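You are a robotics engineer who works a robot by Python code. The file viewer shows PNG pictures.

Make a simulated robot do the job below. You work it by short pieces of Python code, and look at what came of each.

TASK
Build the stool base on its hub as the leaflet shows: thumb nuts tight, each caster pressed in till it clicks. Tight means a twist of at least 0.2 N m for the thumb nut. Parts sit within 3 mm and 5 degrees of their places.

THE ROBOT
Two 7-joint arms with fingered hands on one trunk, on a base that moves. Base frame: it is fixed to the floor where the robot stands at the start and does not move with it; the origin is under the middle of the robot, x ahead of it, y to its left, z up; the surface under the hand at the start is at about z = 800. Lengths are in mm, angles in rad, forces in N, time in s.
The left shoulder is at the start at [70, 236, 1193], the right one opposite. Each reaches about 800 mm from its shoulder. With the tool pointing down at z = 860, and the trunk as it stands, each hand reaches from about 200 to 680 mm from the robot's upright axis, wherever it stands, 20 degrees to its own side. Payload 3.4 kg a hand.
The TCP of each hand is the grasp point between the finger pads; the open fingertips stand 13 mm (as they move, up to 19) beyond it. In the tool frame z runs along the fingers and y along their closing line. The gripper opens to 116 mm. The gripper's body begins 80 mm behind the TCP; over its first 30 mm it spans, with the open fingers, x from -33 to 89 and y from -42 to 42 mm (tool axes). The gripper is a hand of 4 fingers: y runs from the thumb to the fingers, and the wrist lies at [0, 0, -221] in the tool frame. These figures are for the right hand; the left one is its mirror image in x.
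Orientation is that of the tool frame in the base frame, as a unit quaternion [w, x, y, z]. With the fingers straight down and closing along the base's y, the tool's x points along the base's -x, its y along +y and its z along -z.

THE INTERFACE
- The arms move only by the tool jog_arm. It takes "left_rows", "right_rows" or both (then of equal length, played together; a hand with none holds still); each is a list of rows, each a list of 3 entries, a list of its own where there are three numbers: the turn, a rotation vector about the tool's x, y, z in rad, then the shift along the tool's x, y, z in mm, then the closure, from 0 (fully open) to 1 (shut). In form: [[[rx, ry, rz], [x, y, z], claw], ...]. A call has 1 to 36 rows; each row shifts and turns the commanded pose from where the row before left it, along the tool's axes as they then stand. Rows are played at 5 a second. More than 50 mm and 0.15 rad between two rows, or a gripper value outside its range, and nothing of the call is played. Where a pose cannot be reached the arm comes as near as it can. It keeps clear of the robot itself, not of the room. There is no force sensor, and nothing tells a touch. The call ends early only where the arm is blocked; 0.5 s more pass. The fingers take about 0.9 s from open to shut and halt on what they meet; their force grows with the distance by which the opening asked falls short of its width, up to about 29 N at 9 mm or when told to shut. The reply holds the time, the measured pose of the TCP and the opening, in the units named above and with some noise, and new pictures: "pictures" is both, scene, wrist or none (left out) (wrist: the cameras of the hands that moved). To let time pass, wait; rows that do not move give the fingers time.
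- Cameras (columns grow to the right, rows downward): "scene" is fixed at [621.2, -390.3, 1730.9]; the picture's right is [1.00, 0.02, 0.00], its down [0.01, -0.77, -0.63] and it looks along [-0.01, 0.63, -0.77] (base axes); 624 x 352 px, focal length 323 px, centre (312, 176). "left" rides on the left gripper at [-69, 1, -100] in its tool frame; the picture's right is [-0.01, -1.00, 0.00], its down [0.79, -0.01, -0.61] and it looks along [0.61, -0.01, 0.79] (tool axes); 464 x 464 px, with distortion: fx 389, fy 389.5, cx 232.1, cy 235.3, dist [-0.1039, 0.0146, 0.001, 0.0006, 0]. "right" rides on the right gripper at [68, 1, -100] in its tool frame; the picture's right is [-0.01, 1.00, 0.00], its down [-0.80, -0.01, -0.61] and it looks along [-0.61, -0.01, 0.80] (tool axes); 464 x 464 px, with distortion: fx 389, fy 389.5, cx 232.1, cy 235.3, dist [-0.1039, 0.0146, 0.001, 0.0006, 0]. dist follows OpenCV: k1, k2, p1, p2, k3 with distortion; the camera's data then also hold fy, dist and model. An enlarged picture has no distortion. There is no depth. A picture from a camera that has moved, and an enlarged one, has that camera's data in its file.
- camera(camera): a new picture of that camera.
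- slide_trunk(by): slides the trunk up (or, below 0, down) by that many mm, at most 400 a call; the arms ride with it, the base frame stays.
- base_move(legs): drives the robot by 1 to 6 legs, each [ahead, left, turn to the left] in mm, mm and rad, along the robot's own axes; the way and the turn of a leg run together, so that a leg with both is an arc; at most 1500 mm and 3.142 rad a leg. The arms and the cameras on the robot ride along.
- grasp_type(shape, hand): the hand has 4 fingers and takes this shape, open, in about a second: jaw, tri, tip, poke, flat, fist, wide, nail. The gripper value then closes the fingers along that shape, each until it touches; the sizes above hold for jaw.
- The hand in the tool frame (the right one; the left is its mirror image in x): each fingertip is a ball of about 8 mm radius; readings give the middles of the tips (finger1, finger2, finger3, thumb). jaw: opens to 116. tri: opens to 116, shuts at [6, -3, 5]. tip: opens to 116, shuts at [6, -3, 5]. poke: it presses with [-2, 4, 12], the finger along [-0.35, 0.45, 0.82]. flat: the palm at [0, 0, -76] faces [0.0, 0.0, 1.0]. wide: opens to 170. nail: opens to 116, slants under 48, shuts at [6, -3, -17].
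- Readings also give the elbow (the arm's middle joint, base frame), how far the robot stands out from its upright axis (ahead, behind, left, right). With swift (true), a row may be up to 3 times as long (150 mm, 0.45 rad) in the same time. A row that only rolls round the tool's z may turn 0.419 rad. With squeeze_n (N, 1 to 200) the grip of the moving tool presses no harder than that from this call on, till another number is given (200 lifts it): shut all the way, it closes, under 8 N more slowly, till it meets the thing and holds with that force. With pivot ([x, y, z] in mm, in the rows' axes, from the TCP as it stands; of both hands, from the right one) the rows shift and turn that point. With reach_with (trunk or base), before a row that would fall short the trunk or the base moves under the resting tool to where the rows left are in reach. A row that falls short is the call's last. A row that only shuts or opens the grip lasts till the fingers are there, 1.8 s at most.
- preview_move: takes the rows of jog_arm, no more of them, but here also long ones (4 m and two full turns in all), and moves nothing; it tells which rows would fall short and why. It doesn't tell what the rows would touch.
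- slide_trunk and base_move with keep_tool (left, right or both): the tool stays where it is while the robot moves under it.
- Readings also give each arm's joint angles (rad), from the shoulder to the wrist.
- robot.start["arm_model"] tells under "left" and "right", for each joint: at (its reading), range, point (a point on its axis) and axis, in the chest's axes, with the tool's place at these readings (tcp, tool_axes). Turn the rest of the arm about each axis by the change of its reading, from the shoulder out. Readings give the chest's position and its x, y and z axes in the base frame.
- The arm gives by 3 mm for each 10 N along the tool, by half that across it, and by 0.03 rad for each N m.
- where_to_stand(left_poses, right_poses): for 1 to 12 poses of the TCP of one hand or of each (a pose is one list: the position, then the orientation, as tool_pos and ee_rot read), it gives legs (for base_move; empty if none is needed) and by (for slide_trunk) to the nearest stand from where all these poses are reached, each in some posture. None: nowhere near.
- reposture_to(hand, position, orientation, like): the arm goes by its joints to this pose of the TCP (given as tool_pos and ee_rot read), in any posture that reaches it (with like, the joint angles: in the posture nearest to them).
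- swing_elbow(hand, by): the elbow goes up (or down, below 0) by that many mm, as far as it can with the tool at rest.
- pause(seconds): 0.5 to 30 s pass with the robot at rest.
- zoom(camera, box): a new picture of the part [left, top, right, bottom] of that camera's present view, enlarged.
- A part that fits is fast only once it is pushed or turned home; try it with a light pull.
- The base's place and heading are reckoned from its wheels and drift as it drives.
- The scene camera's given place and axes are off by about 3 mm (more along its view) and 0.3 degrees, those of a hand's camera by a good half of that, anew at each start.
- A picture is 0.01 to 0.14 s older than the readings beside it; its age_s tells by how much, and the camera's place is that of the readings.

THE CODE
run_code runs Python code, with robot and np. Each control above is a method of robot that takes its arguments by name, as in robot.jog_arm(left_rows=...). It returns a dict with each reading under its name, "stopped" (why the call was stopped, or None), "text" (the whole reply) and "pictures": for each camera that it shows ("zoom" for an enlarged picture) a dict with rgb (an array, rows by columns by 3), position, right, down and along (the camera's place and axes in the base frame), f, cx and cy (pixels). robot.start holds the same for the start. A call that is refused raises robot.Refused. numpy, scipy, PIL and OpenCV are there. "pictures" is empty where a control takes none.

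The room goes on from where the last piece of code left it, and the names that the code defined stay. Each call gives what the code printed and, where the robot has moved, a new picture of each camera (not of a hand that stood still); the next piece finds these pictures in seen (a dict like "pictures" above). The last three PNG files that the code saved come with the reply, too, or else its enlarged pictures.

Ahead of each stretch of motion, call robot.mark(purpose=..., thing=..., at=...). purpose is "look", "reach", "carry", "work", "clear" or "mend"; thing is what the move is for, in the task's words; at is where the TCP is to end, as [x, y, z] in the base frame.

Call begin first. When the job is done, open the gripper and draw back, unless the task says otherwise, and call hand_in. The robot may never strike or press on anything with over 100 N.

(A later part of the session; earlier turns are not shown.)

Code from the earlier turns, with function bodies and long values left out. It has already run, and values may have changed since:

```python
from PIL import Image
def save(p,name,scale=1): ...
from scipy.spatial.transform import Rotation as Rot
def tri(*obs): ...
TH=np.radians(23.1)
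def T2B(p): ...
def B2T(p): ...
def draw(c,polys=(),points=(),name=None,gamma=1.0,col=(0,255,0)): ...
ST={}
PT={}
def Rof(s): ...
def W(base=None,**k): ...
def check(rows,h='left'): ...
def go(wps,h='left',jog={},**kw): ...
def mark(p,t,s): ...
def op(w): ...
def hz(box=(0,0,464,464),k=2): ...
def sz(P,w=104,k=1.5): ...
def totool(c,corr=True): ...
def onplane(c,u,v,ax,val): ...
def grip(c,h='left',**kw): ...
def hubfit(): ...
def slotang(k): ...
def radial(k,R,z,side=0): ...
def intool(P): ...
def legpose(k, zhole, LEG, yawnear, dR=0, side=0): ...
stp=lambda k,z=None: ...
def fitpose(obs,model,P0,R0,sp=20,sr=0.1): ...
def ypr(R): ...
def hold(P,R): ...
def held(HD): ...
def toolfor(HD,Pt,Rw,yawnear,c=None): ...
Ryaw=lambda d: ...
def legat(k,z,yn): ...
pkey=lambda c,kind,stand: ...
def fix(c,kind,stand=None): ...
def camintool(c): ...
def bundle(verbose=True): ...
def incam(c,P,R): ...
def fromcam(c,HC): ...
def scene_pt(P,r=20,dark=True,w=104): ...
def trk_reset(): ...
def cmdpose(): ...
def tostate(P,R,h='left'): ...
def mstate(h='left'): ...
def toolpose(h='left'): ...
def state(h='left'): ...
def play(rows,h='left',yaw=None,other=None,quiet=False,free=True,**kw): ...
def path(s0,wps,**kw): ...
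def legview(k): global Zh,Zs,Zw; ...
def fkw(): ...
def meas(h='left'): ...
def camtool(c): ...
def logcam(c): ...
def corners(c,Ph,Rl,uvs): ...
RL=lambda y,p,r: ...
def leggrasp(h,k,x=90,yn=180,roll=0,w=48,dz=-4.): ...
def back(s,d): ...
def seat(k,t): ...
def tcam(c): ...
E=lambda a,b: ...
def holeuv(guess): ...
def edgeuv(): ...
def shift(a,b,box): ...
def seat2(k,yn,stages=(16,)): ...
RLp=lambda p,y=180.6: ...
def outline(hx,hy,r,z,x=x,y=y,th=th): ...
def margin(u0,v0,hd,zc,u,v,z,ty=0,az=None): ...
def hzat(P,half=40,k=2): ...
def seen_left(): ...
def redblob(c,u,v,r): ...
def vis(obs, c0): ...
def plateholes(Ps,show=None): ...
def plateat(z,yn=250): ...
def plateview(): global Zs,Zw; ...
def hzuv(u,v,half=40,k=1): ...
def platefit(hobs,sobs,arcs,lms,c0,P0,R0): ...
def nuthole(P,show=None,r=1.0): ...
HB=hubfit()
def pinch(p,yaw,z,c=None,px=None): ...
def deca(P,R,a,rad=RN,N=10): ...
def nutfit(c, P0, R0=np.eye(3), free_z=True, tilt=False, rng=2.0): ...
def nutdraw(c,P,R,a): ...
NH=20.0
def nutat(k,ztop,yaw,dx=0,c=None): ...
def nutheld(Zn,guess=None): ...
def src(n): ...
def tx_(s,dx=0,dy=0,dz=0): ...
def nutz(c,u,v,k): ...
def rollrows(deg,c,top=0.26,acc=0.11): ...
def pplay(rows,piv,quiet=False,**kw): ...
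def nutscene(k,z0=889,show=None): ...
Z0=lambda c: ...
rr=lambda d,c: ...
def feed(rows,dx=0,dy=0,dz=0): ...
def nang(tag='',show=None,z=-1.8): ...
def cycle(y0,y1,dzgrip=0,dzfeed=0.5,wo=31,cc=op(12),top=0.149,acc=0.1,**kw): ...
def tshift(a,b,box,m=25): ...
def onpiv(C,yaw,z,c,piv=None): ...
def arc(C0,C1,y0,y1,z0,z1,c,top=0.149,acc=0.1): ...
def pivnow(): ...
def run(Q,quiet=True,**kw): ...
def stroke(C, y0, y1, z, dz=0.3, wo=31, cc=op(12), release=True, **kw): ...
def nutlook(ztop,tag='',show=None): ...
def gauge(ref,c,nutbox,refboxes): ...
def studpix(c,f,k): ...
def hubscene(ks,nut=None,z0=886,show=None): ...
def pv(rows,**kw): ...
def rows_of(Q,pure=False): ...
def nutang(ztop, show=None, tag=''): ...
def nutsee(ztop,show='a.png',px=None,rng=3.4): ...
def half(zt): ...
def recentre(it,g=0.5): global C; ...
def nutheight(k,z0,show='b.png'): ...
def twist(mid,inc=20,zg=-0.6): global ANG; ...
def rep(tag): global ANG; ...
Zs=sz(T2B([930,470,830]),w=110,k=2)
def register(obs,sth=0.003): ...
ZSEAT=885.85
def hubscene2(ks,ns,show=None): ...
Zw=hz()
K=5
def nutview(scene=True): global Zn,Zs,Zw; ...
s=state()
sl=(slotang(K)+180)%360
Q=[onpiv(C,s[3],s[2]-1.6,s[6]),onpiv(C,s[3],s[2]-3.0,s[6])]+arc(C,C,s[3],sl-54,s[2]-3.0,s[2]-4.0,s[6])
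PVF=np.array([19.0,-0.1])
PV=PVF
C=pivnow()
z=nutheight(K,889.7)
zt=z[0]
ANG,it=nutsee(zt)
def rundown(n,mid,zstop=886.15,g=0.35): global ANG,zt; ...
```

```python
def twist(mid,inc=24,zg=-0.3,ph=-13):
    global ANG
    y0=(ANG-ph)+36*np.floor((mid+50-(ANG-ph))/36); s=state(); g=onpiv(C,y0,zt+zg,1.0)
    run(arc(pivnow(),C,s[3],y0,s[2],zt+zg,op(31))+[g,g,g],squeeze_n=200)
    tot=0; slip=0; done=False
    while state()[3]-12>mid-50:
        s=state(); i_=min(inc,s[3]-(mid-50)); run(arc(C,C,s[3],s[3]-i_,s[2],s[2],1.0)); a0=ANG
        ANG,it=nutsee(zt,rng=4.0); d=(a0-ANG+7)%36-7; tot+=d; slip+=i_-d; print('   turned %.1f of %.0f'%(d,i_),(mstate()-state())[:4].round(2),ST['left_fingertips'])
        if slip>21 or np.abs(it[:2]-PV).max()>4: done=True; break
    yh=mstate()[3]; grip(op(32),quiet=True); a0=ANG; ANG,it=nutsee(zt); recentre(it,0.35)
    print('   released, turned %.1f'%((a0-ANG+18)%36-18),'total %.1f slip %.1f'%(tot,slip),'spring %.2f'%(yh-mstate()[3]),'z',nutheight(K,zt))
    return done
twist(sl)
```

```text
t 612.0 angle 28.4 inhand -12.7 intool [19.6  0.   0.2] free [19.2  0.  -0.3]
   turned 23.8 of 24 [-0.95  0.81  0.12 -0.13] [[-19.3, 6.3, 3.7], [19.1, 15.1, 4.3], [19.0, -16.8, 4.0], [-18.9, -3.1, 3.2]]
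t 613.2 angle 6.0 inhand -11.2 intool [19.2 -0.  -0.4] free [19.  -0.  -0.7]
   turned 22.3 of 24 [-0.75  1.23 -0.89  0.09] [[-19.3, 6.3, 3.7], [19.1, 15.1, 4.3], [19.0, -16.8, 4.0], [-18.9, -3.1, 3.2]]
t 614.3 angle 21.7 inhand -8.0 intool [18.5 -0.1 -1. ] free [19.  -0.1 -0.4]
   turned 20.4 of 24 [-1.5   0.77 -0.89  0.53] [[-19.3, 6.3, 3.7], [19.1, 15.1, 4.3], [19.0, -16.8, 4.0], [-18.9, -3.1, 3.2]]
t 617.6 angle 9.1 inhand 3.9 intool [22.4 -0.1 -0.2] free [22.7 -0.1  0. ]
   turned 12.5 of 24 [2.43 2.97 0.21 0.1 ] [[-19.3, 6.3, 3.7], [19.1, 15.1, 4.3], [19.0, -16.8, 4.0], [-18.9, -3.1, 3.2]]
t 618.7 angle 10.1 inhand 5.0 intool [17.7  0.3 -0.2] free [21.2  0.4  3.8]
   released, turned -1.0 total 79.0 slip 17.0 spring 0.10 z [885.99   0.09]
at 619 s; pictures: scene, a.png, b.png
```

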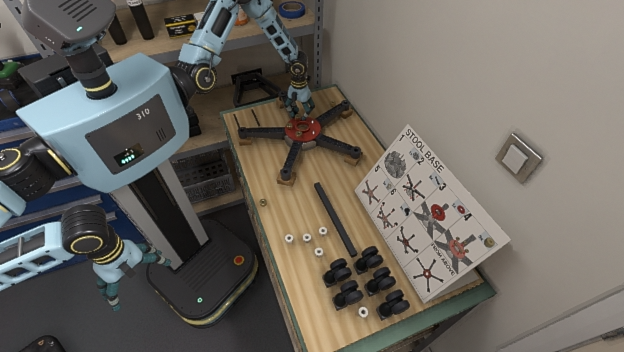

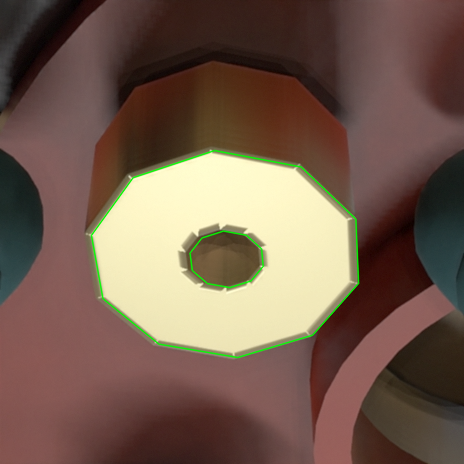

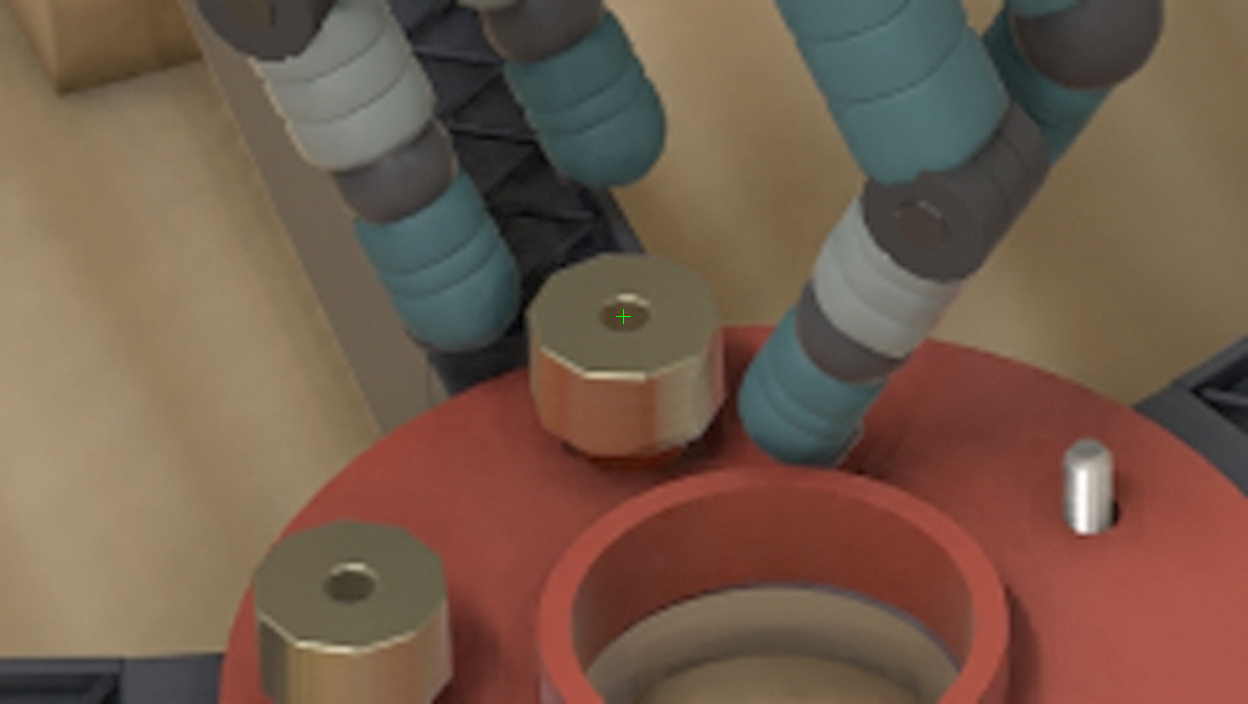

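```python
DONE=[3,4,5]
N=np.array([937.4,433.0]); g=onpiv(N,287,835.3,op(34)); s=state()
mark('reach','thumb nut',g)
go([W(s,dz=26),W(g,z=905,dyaw=-4),W(g,z=853)],vmax=30,blend=22,acc=10)
Zn=hzat(PT['N5'],50,1); f=fix(Zn,'left'); P,R,a=nutfit(f,PT['N5'],free_z=False,rng=3.4); Image.fromarray(nutdraw(f,P,R,a)).save('a.png'); print(B2T(P),a)
Pt,Rt=camtool(Zn); Pc,Rc=toolpose(); N=B2T(Pc+Rc@(Rt.T@(P-Pt)))[:2]; print(N,Rt.T@(P-Pt))
save(sz(T2B([945,430,860]),w=70,k=2),'b.png')
```

```text
t 622.4 rows 12 cmd [931.79 451.18 852.9  286.95   0.02   0.01] meas-cmd [ 0.13  0.54 -0.3  -0.2  -0.02 -0.01] grip 33.9 
   q [ 0.02  1.69 -1.04  0.74 -0.64  1.06  0.18] elbowT [ 657.  402. 1203.] chest 1194.6
[937.13 431.46 835.3 ] 35.64086258265083
[939.21 432.99] [19.56 -1.79 17.28]
at 622 s; pictures: scene, left, a.png, b.png
```

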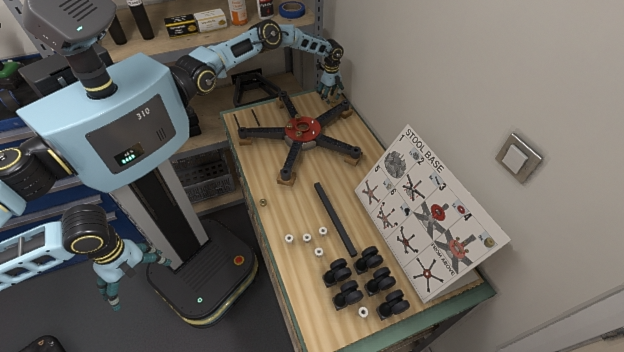

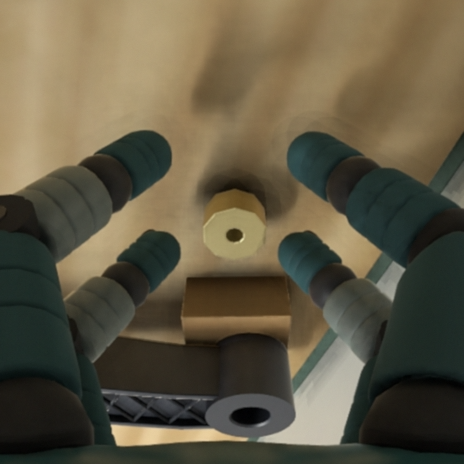

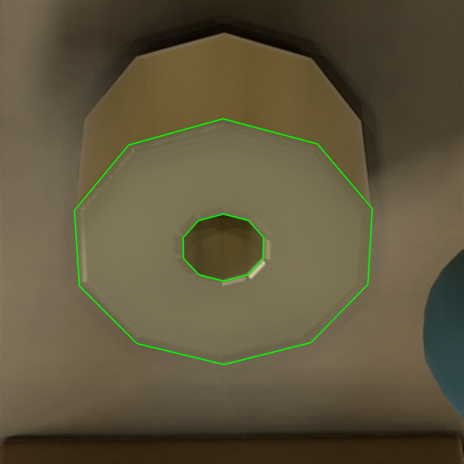

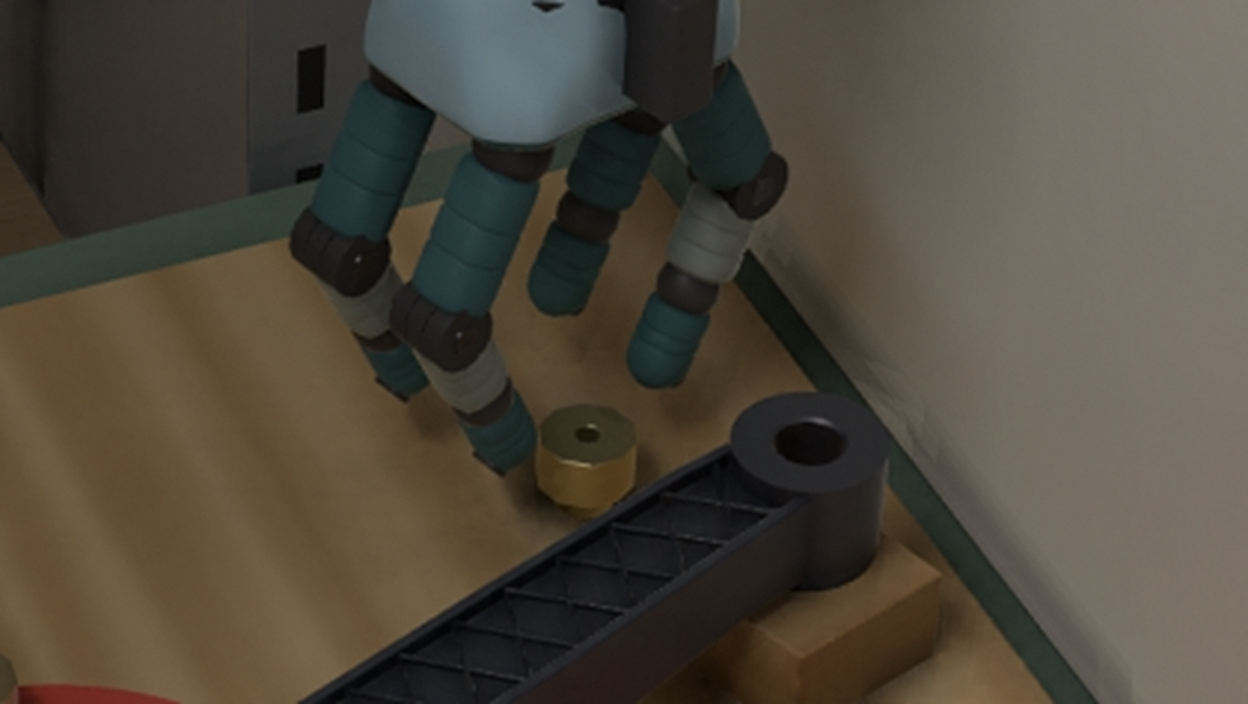

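```python
ZS1=hz()
g=onpiv(N,287,835.0,op(34)); go([g],vmax=10,acc=6)
a,it=nutsee(835.4)
assert np.abs(it[:2]-PV).max()<2.2
play([Z0(op(12))]*2,squeeze_n=200); print(ST['left_fingertips'])
K=1; Y0=(slotang(K)+180)%360+46; print(Y0)
s1=nutat(K,HB[2]+NH+5,Y0); mark('carry','thumb nut',W(s1,dz=-12))
go([W(dz=14)],vmax=9,acc=5); print(ST['left_fingertips']); a,it=nutsee(state()[2]+0.3)
```

```text
t 623.4 rows 3 cmd [933.6  451.33 835.15 287.05   0.01   0.01] meas-cmd [ 0.06  1.17  1.15  0.18 -0.12  0.04] grip 33.9 
   q [ 0.04  1.59 -0.97  0.64 -0.73  1.09  0.19] elbowT [ 655.  400. 1174.] chest 1194.6
t 623.4 angle 34.0 inhand -1.2 intool [19.2  1.   0.4] free [20.   1.   1.3]
t 625.2 rows 2 cmd [933.6  451.33 835.15 287.05   0.01   0.01] meas-cmd [-0.08  1.34  1.15  0.18 -0.17 -0.07] grip 14.2 
   q [ 0.04  1.6  -0.98  0.64 -0.73  1.09  0.19] elbowT [ 655.  400. 1174.] chest 1194.6
[[-19.0, 3.6, -0.2], [19.2, 17.9, 3.5], [19.5, -16.7, 4.1], [-18.5, -6.9, 1.8]]
243.24871500533465
t 626.4 rows 3 cmd [933.72 451.44 849.08 287.07  -0.     0.01] meas-cmd [ 0.91  0.54 -0.28  0.15 -0.15 -0.06] grip 12.1 
   q [ 0.03  1.64 -0.99  0.68 -0.7   1.09  0.19] elbowT [ 655.  405. 1188.] chest 1194.6
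[[-18.7, 13.1, 4.8], [19.0, 18.8, 5.7], [18.6, -18.7, 5.7], [-18.5, -14.0, 4.9]]
t 626.4 angle 34.1 inhand -1.1 intool [19.1  0.1 -0.7] free [22.9  0.1  3.5]
at 626 s; pictures: scene, left, a.png
```

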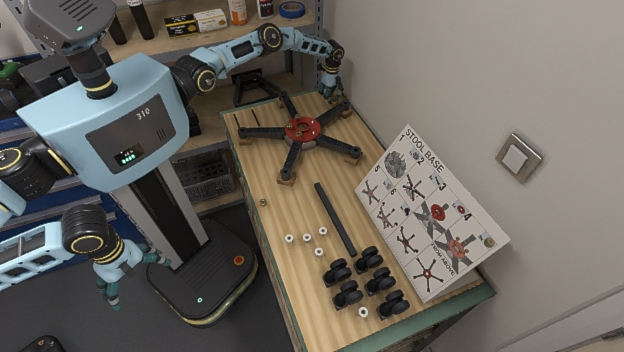

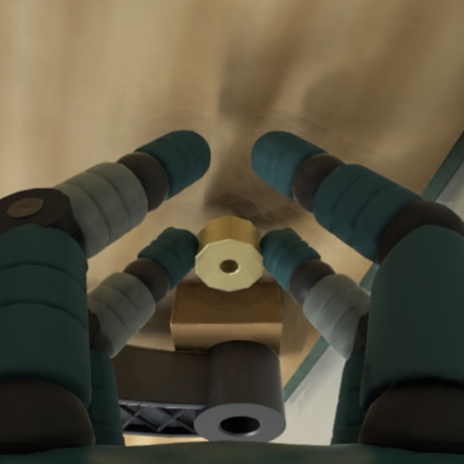

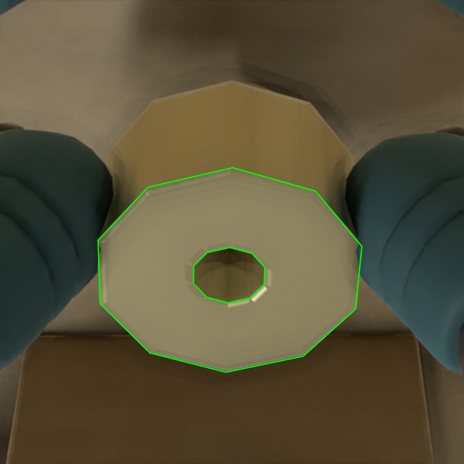

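```python
grip(1.0,squeeze_n=20); print(ST['left_fingertips'])
HD=(np.array([19.2,0.0,-0.6]),np.diag([1.,-1,-1]))
s1=nutat(K,HB[2]+NH+5,Y0); s=state()
go([W(s,z=914,dyaw=-4,du=-16,dv=-2),W(s1,z=916,dyaw=4),s1],vmax=30,blend=22,acc=9)
print(ST['left_fingertips']); nutview()
```

```text
t 627.6 rows 1 cmd [933.72 451.44 849.08 287.07  -0.     0.01] meas-cmd [ 0.87  0.44 -0.28  0.15 -0.15 -0.06] grip 6.3 
   q [ 0.03  1.64 -0.99  0.68 -0.7   1.1   0.19] elbowT [ 655.  405. 1188.] chest 1194.6
[[-19.0, 4.7, 3.7], [19.7, 15.9, 5.1], [18.1, -15.7, 5.8], [-18.9, -5.0, 2.7]]
t 630.7 rows 11 cmd [800.3  328.32 901.62 243.23   0.01   0.03] meas-cmd [ 1.16  0.94  0.38 -0.13  0.08  0.21] grip 6.1 
   q [ 0.09  2.27 -1.12  1.83 -0.74  0.66 -0.05] elbowT [ 607.  389. 1351.] chest 1194.6
[[-19.0, 4.7, 3.7], [19.7, 15.9, 5.1], [18.1, -15.7, 5.8], [-18.9, -5.0, 2.7]]
at 633 s; pictures: scene, left, a.png, b.png, c.png
```

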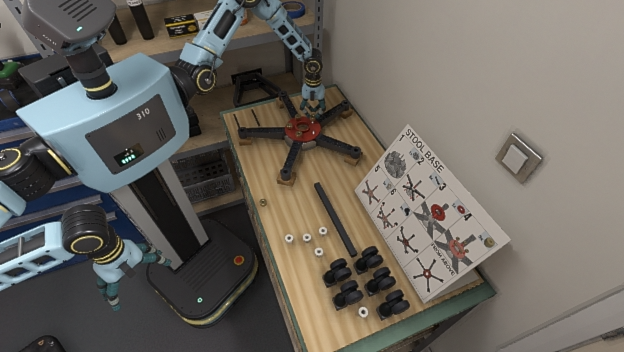

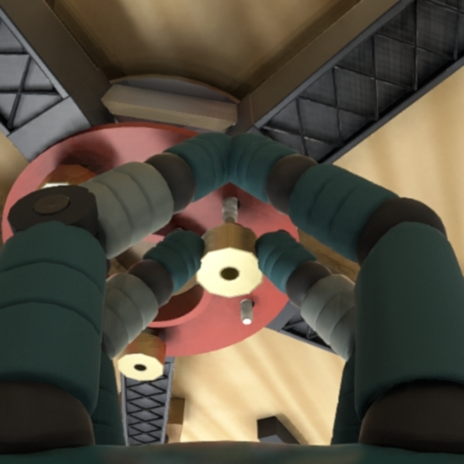

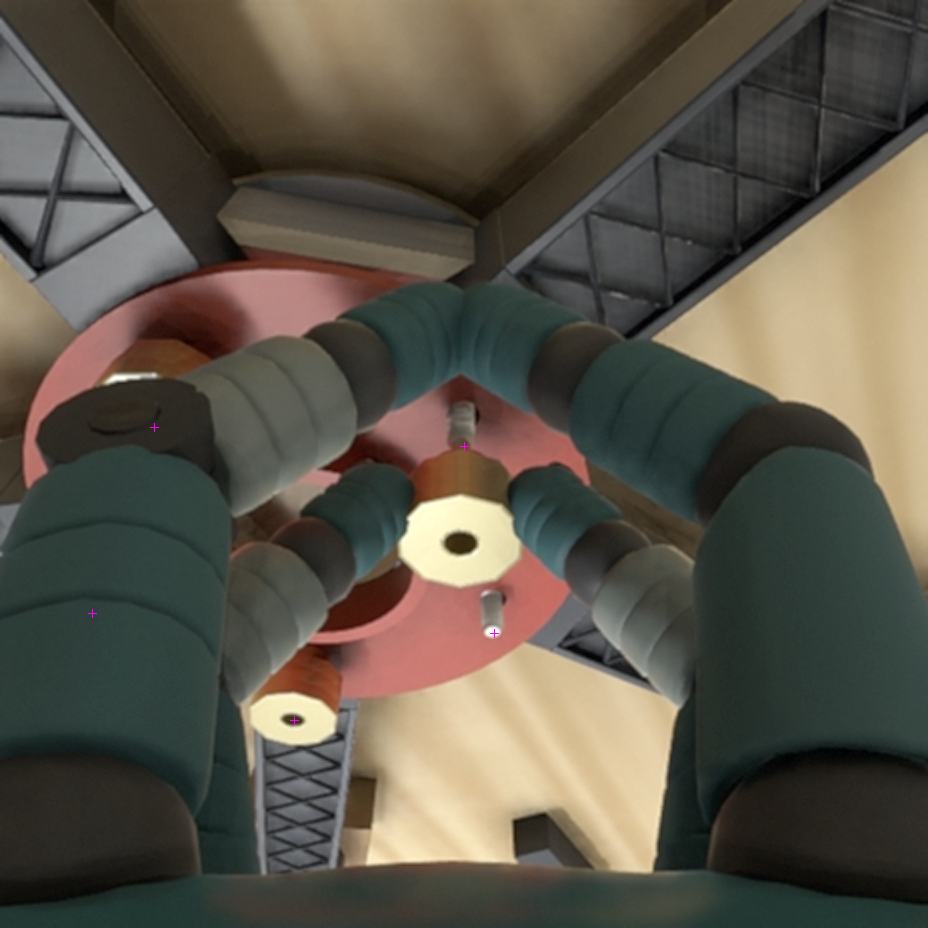

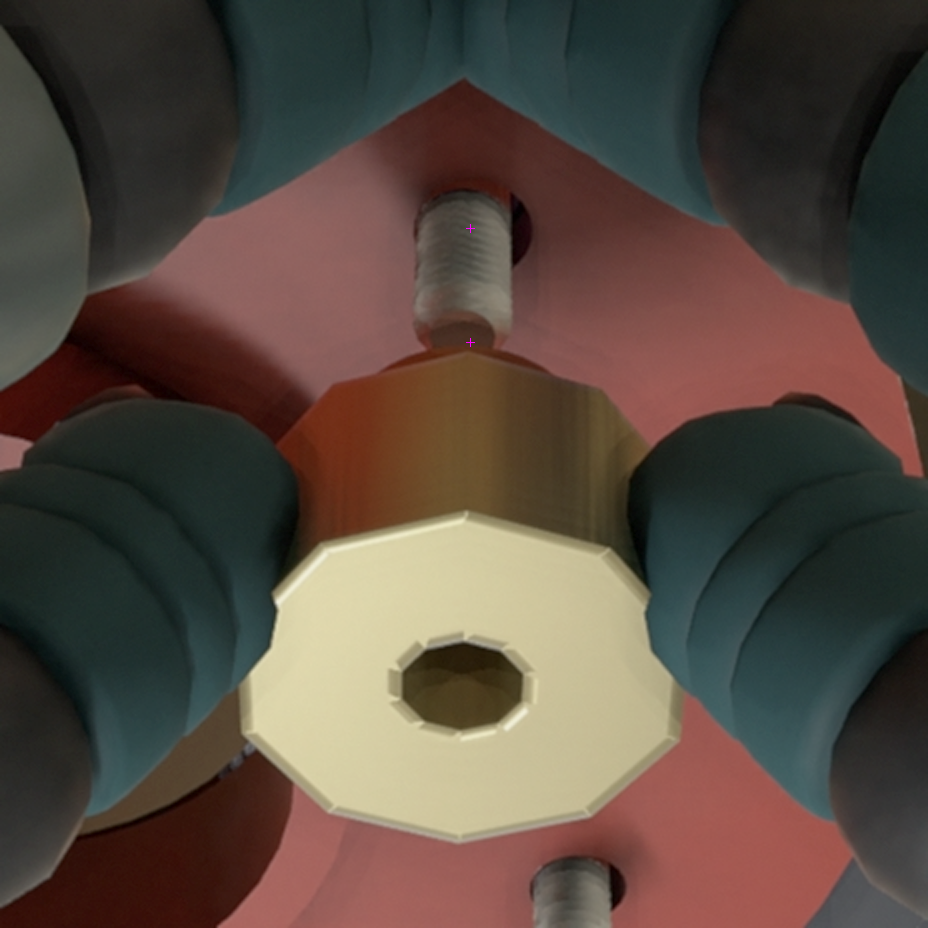

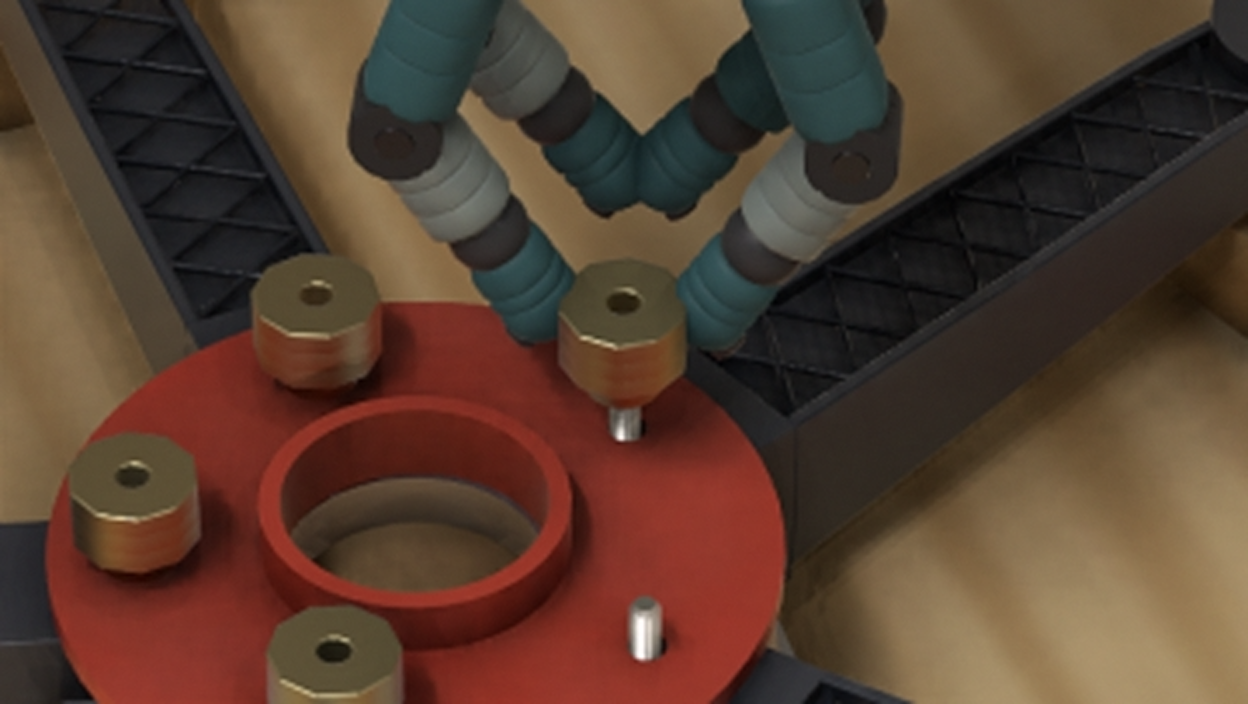

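```python
print(vis([(Zn,stp(1),462,338),(Zw,stp(2),492,632),(Zw,stp(3,ZSEAT),293,720)],Zw))
f=fix(Zn,'left'); Pt,Rt=camtool(Zn); fs=fix(Zs,'scene')
Q=tri((f,463,686),(fs,623,301)); print('triangulated',B2T(Q[0]-stp(K)),Q[1],Rt.T@(Q[0]-Pt))
P,R,a=nutfit(f,Q[0],free_z=False,tilt=True,rng=1.0); print(B2T(P-stp(K)),B2T(R[:,2]).round(3),Rt.T@R[:,2],a)
aa=np.radians(a)+TH
draw(f,polys=[deca(Q[0]-np.array([0,0,13.]),np.eye(3),aa),deca(Q[0],np.eye(3),aa),deca(Q[0]-np.array([0,0,20.]),np.eye(3),aa,8,30)],gamma=0.8,name='a.png')
Zs2=sz(stp(K,890),k=2,w=30); draw(fix(Zs2,'scene'),polys=[deca(Q[0]-np.array([0,0,13.]),np.eye(3),aa),deca(Q[0],np.eye(3),aa)],gamma=0.7,name='b.png')
```

```text
vis corr [ 0.46  0.05 -0.28] [-0.03  0.32  0.39] resid [2.9 0.5 0.4]
[800.   327.99 902.63 243.17   0.24   0.31   1.  ]
triangulated [-2.26 -4.25 24.7 ] 0.22501879068094585 [23.66 -0.35  0.56]
[-2.54 -4.18 24.7 ] [-0.03 -0.04  1.  ] [ 0.05  0.   -1.  ] 26.828155046362074
at 635 s; pictures: a.png, b.png
```

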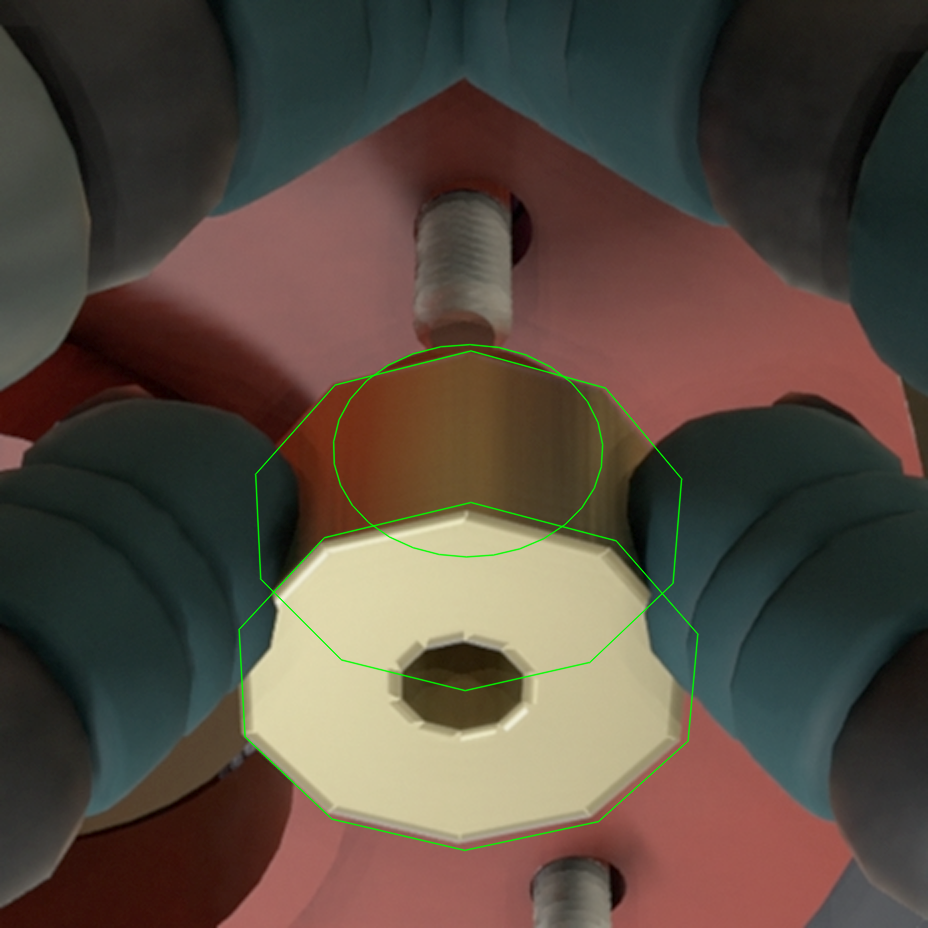

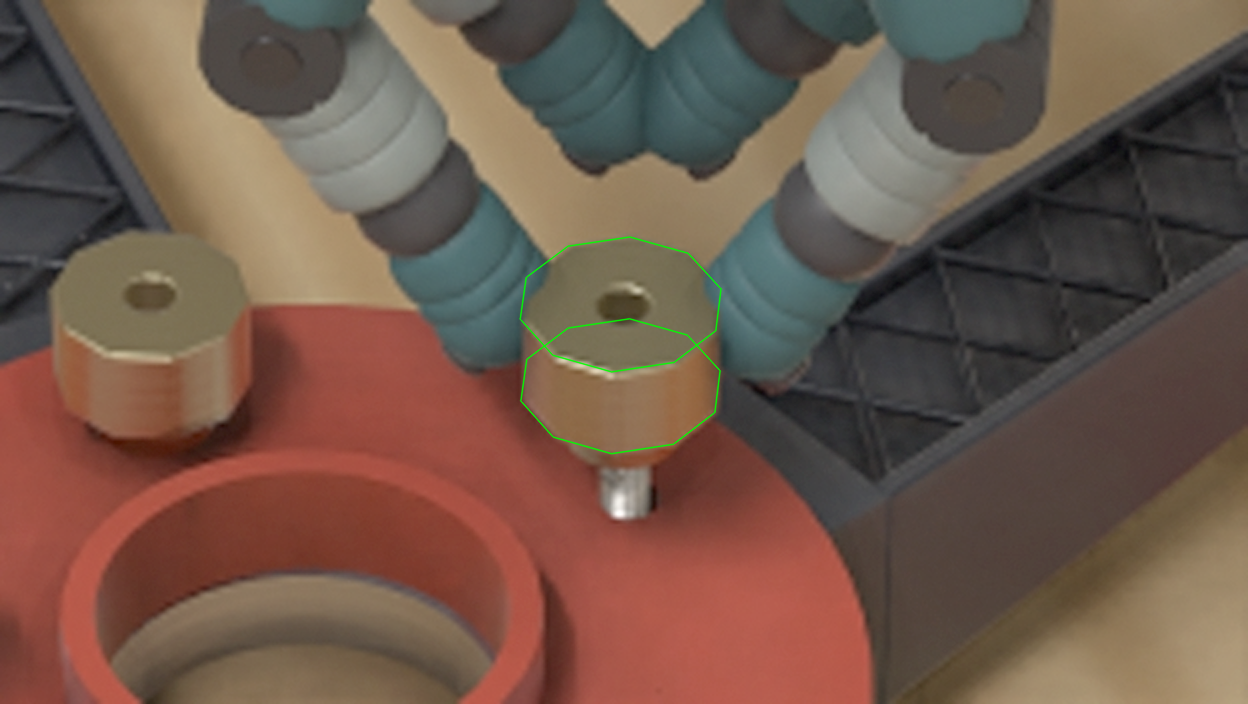

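```python
Zn2=hzuv(230,240,70,2); sh=tshift(Zn,Zn2,(380,620,550,750),m=70); print(sh)
dx=float(sh[1])/13.5; assert abs(dx)<4
d=np.array([1.9,3.4])-dx*B2T(Rof(state())[:,0])[:2]
go([W(du=d[0],dv=d[1],dz=-2),W(du=d[0],dv=d[1],dz=-9)],vmax=4,blend=1,acc=4,jog=dict(free=False))
nutview(); print(ST['left_fingertips']); print(nutheight(K,893,None))
```

```text
(np.float32(0.02), np.float32(0.02), 1.0)
t 638.1 rows 3 cmd [802.23 331.71 892.61 243.23   0.01   0.03] meas-cmd [-0.63  0.43  1.29 -0.13  0.08  0.21] grip 5.6 
   q [ 0.08  2.24 -1.13  1.82 -0.74  0.64 -0.06] elbowT [ 611.  393. 1345.] chest 1194.7
[[-18.8, 3.5, 3.5], [18.7, 12.5, 4.4], [18.7, -14.0, 3.9], [-19.1, -4.2, 1.9]]
[893   9]
at 638 s; pictures: scene, left, a.png, b.png, c.png
```

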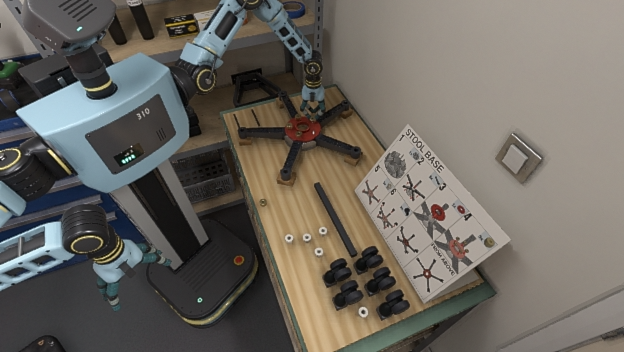

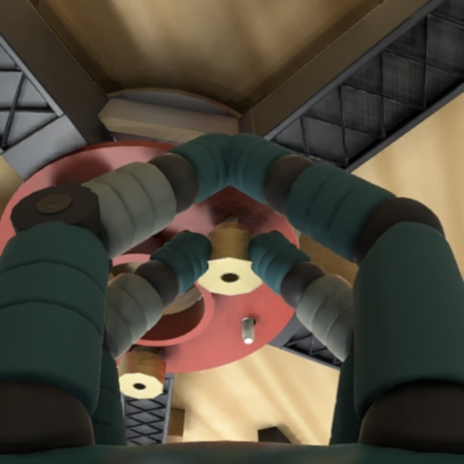

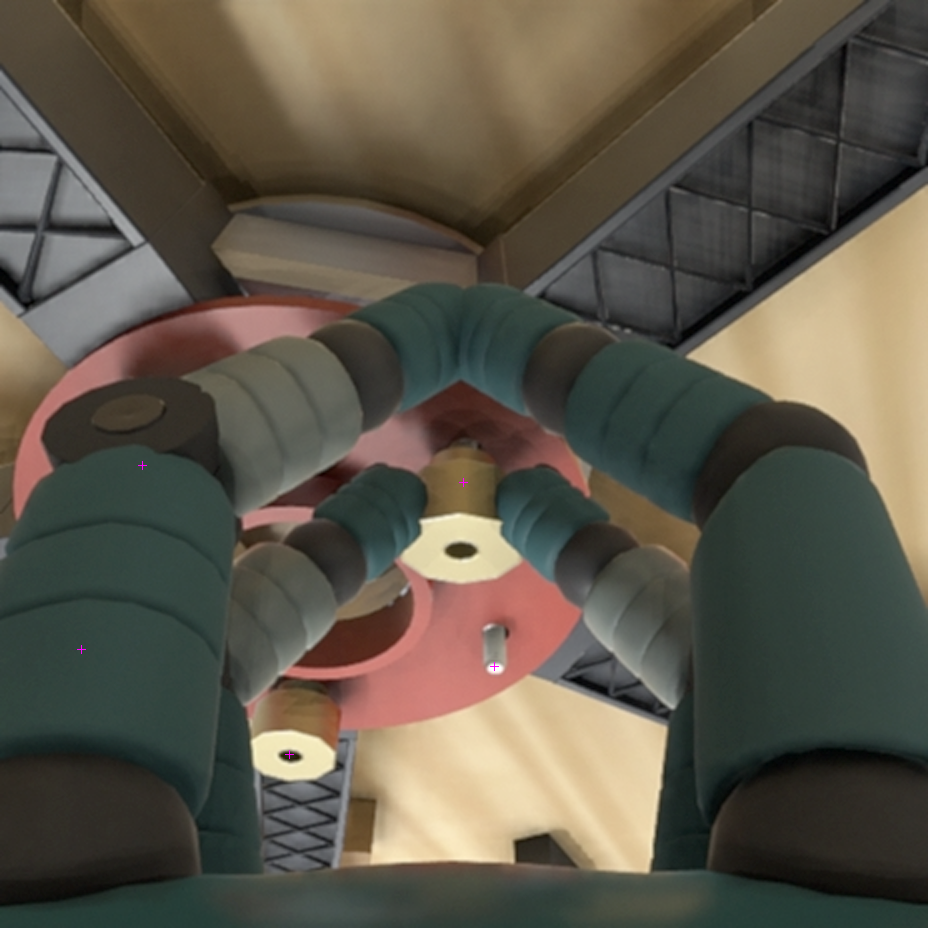

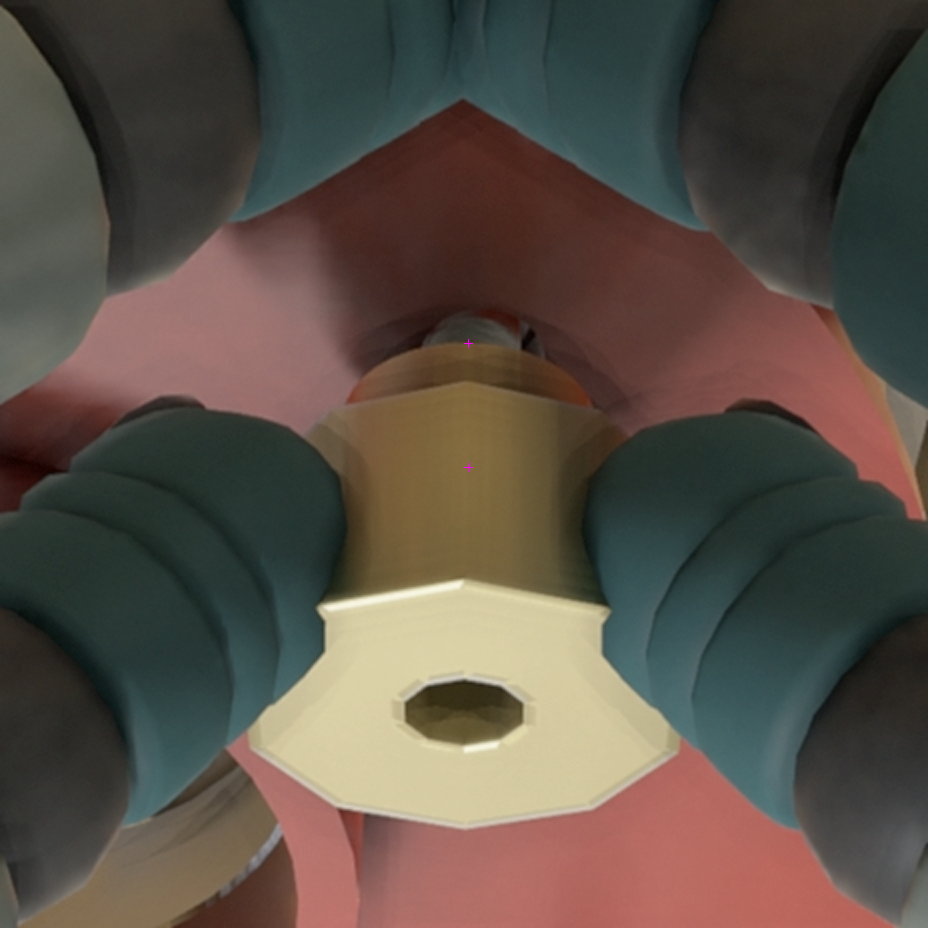

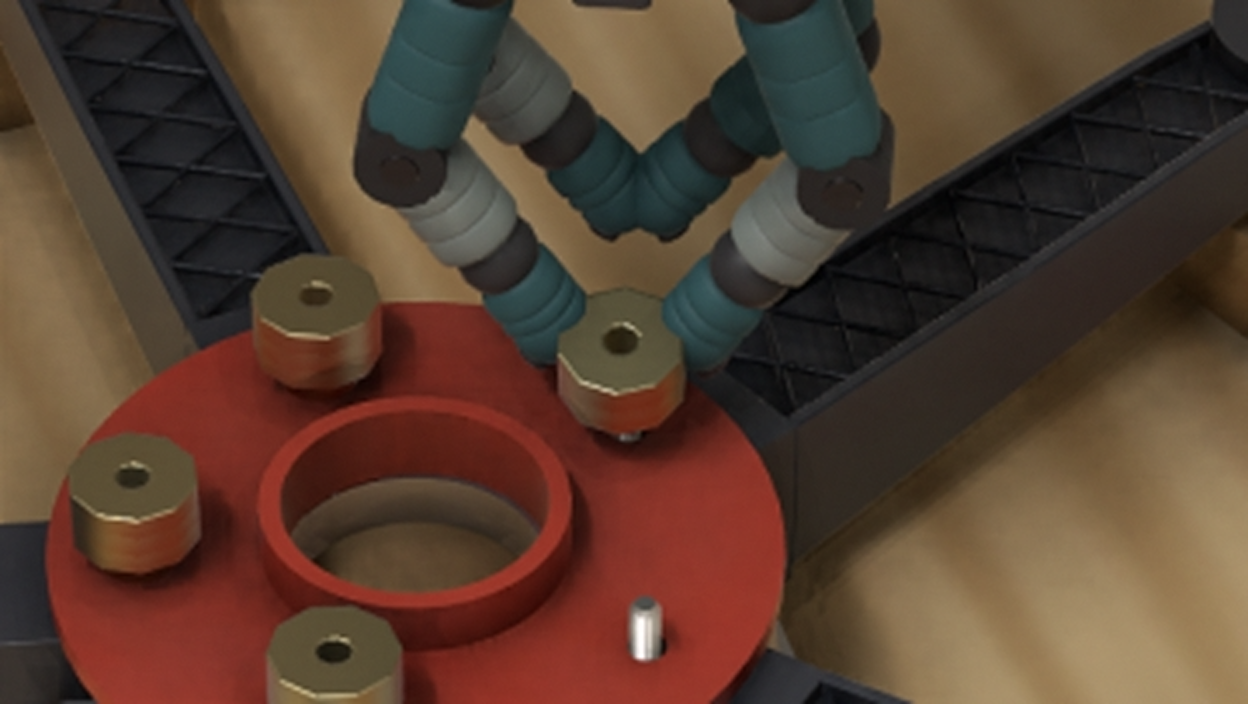

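```python
print(vis([(Zw,stp(2),495,668),(Zw,stp(3,ZSEAT),290,756)],Zw))
f=fix(Zn,'left'); Pt,Rt=camtool(Zn); fs=fix(Zs,'scene')
Q=tri((f,464,712),(fs,620,340)); print('triangulated',B2T(Q[0]-stp(K)),Q[1],'in tool',Rt.T@(Q[0]-Pt),'rel stud',Rt.T@(Q[0]-stp(K)))
Zs2=sz(stp(K,885),k=2,w=30); fs2=fix(Zs2,'scene'); ims=[]
for t in (14,19):
    R=Rot.from_rotvec(np.cross([0,0,1],Rt[:,0])*np.radians(t)).as_matrix(); ax=R[:,2]
    pol=[deca(Q[0]-ax*13,R,aa),deca(Q[0],R,aa),deca(Q[0]-ax*20,R,aa,8,30)]
    ims.append(draw(f,polys=pol,gamma=0.8)[250:880,150:780]); print(t,'bore mouth rel stud tip',Rt.T@(Q[0]-ax*20-stp(K)))
Image.fromarray(np.hstack(ims)).save('a.png')
draw(fs2,polys=pol[:2],gamma=0.7,name='b.png'); print(ST['left_fingertips'],ST['t'])
```

```text
vis corr [-0.2  -0.38  0.24] [ 0.37 -0.09  0.1 ] resid [0.1 0.1]
[801.04 331.24 893.72 243.21   0.17   0.29   1.  ]
triangulated [-2.43 -3.88 14.93] 0.03104170062478985 in tool [26.82 -0.16  1.87] rel stud [  4.63   0.37 -14.91]
14 bore mouth rel stud tip [-0.3   0.43  4.47]
19 bore mouth rel stud tip [-1.97  0.43  3.97]
[[-18.8, 3.5, 3.5], [18.7, 12.5, 4.4], [18.7, -14.0, 3.9], [-19.1, -4.2, 1.9]] 638.1
at 638 s; pictures: a.png, b.png
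```

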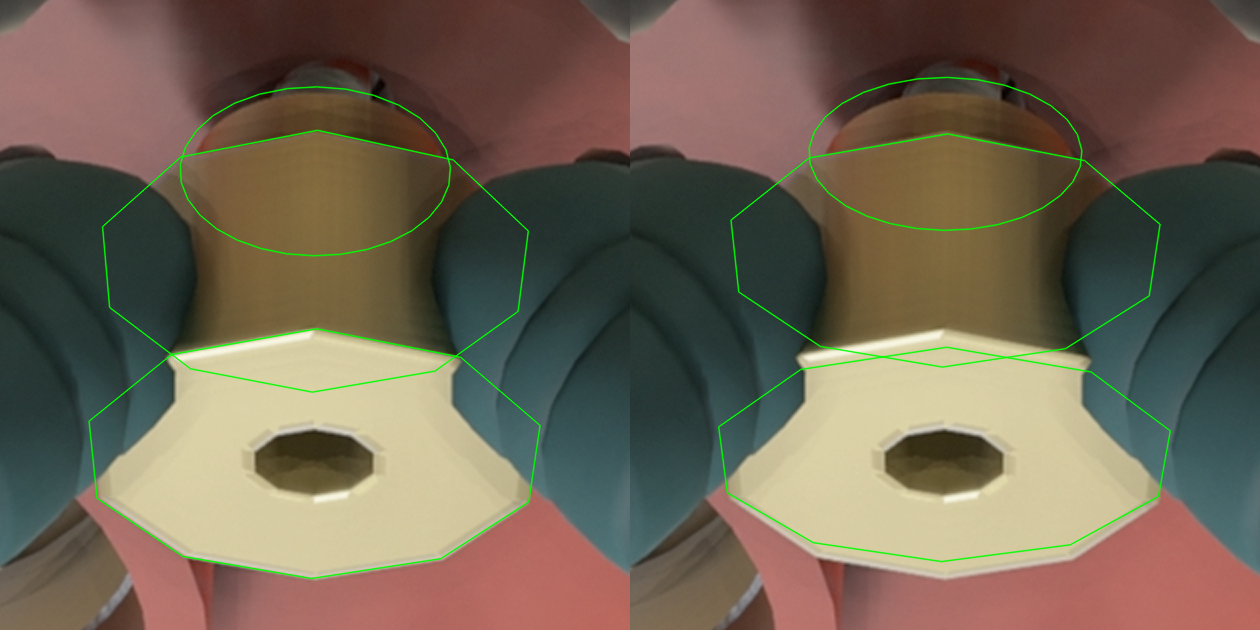

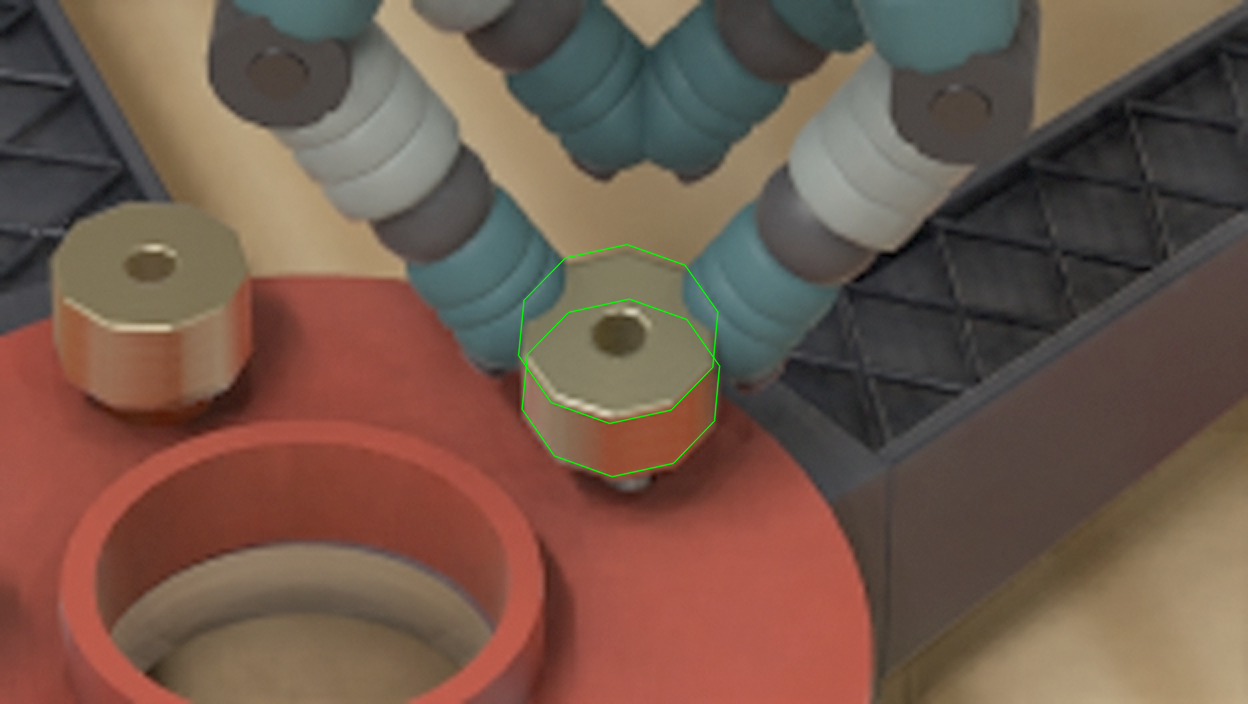

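```python
mark('mend','thumb nut',onpiv(radial(1,HB[4],0),state()[3],890,0))
grip(op(32),squeeze_n=8)
nutview(); print(nutheight(K,890,None))
```

```text
t 639.2 rows 1 cmd [802.23 331.71 892.61 243.23   0.01   0.03] meas-cmd [-1.6  -0.57  0.89 -0.13  0.08  0.21] grip 31.8 
   q [ 0.08  2.24 -1.13  1.82 -0.74  0.64 -0.06] elbowT [ 611.  393. 1345.] chest 1194.6
[890.16   0.12]
at 639 s; pictures: scene, left, a.png, b.png, c.png
```

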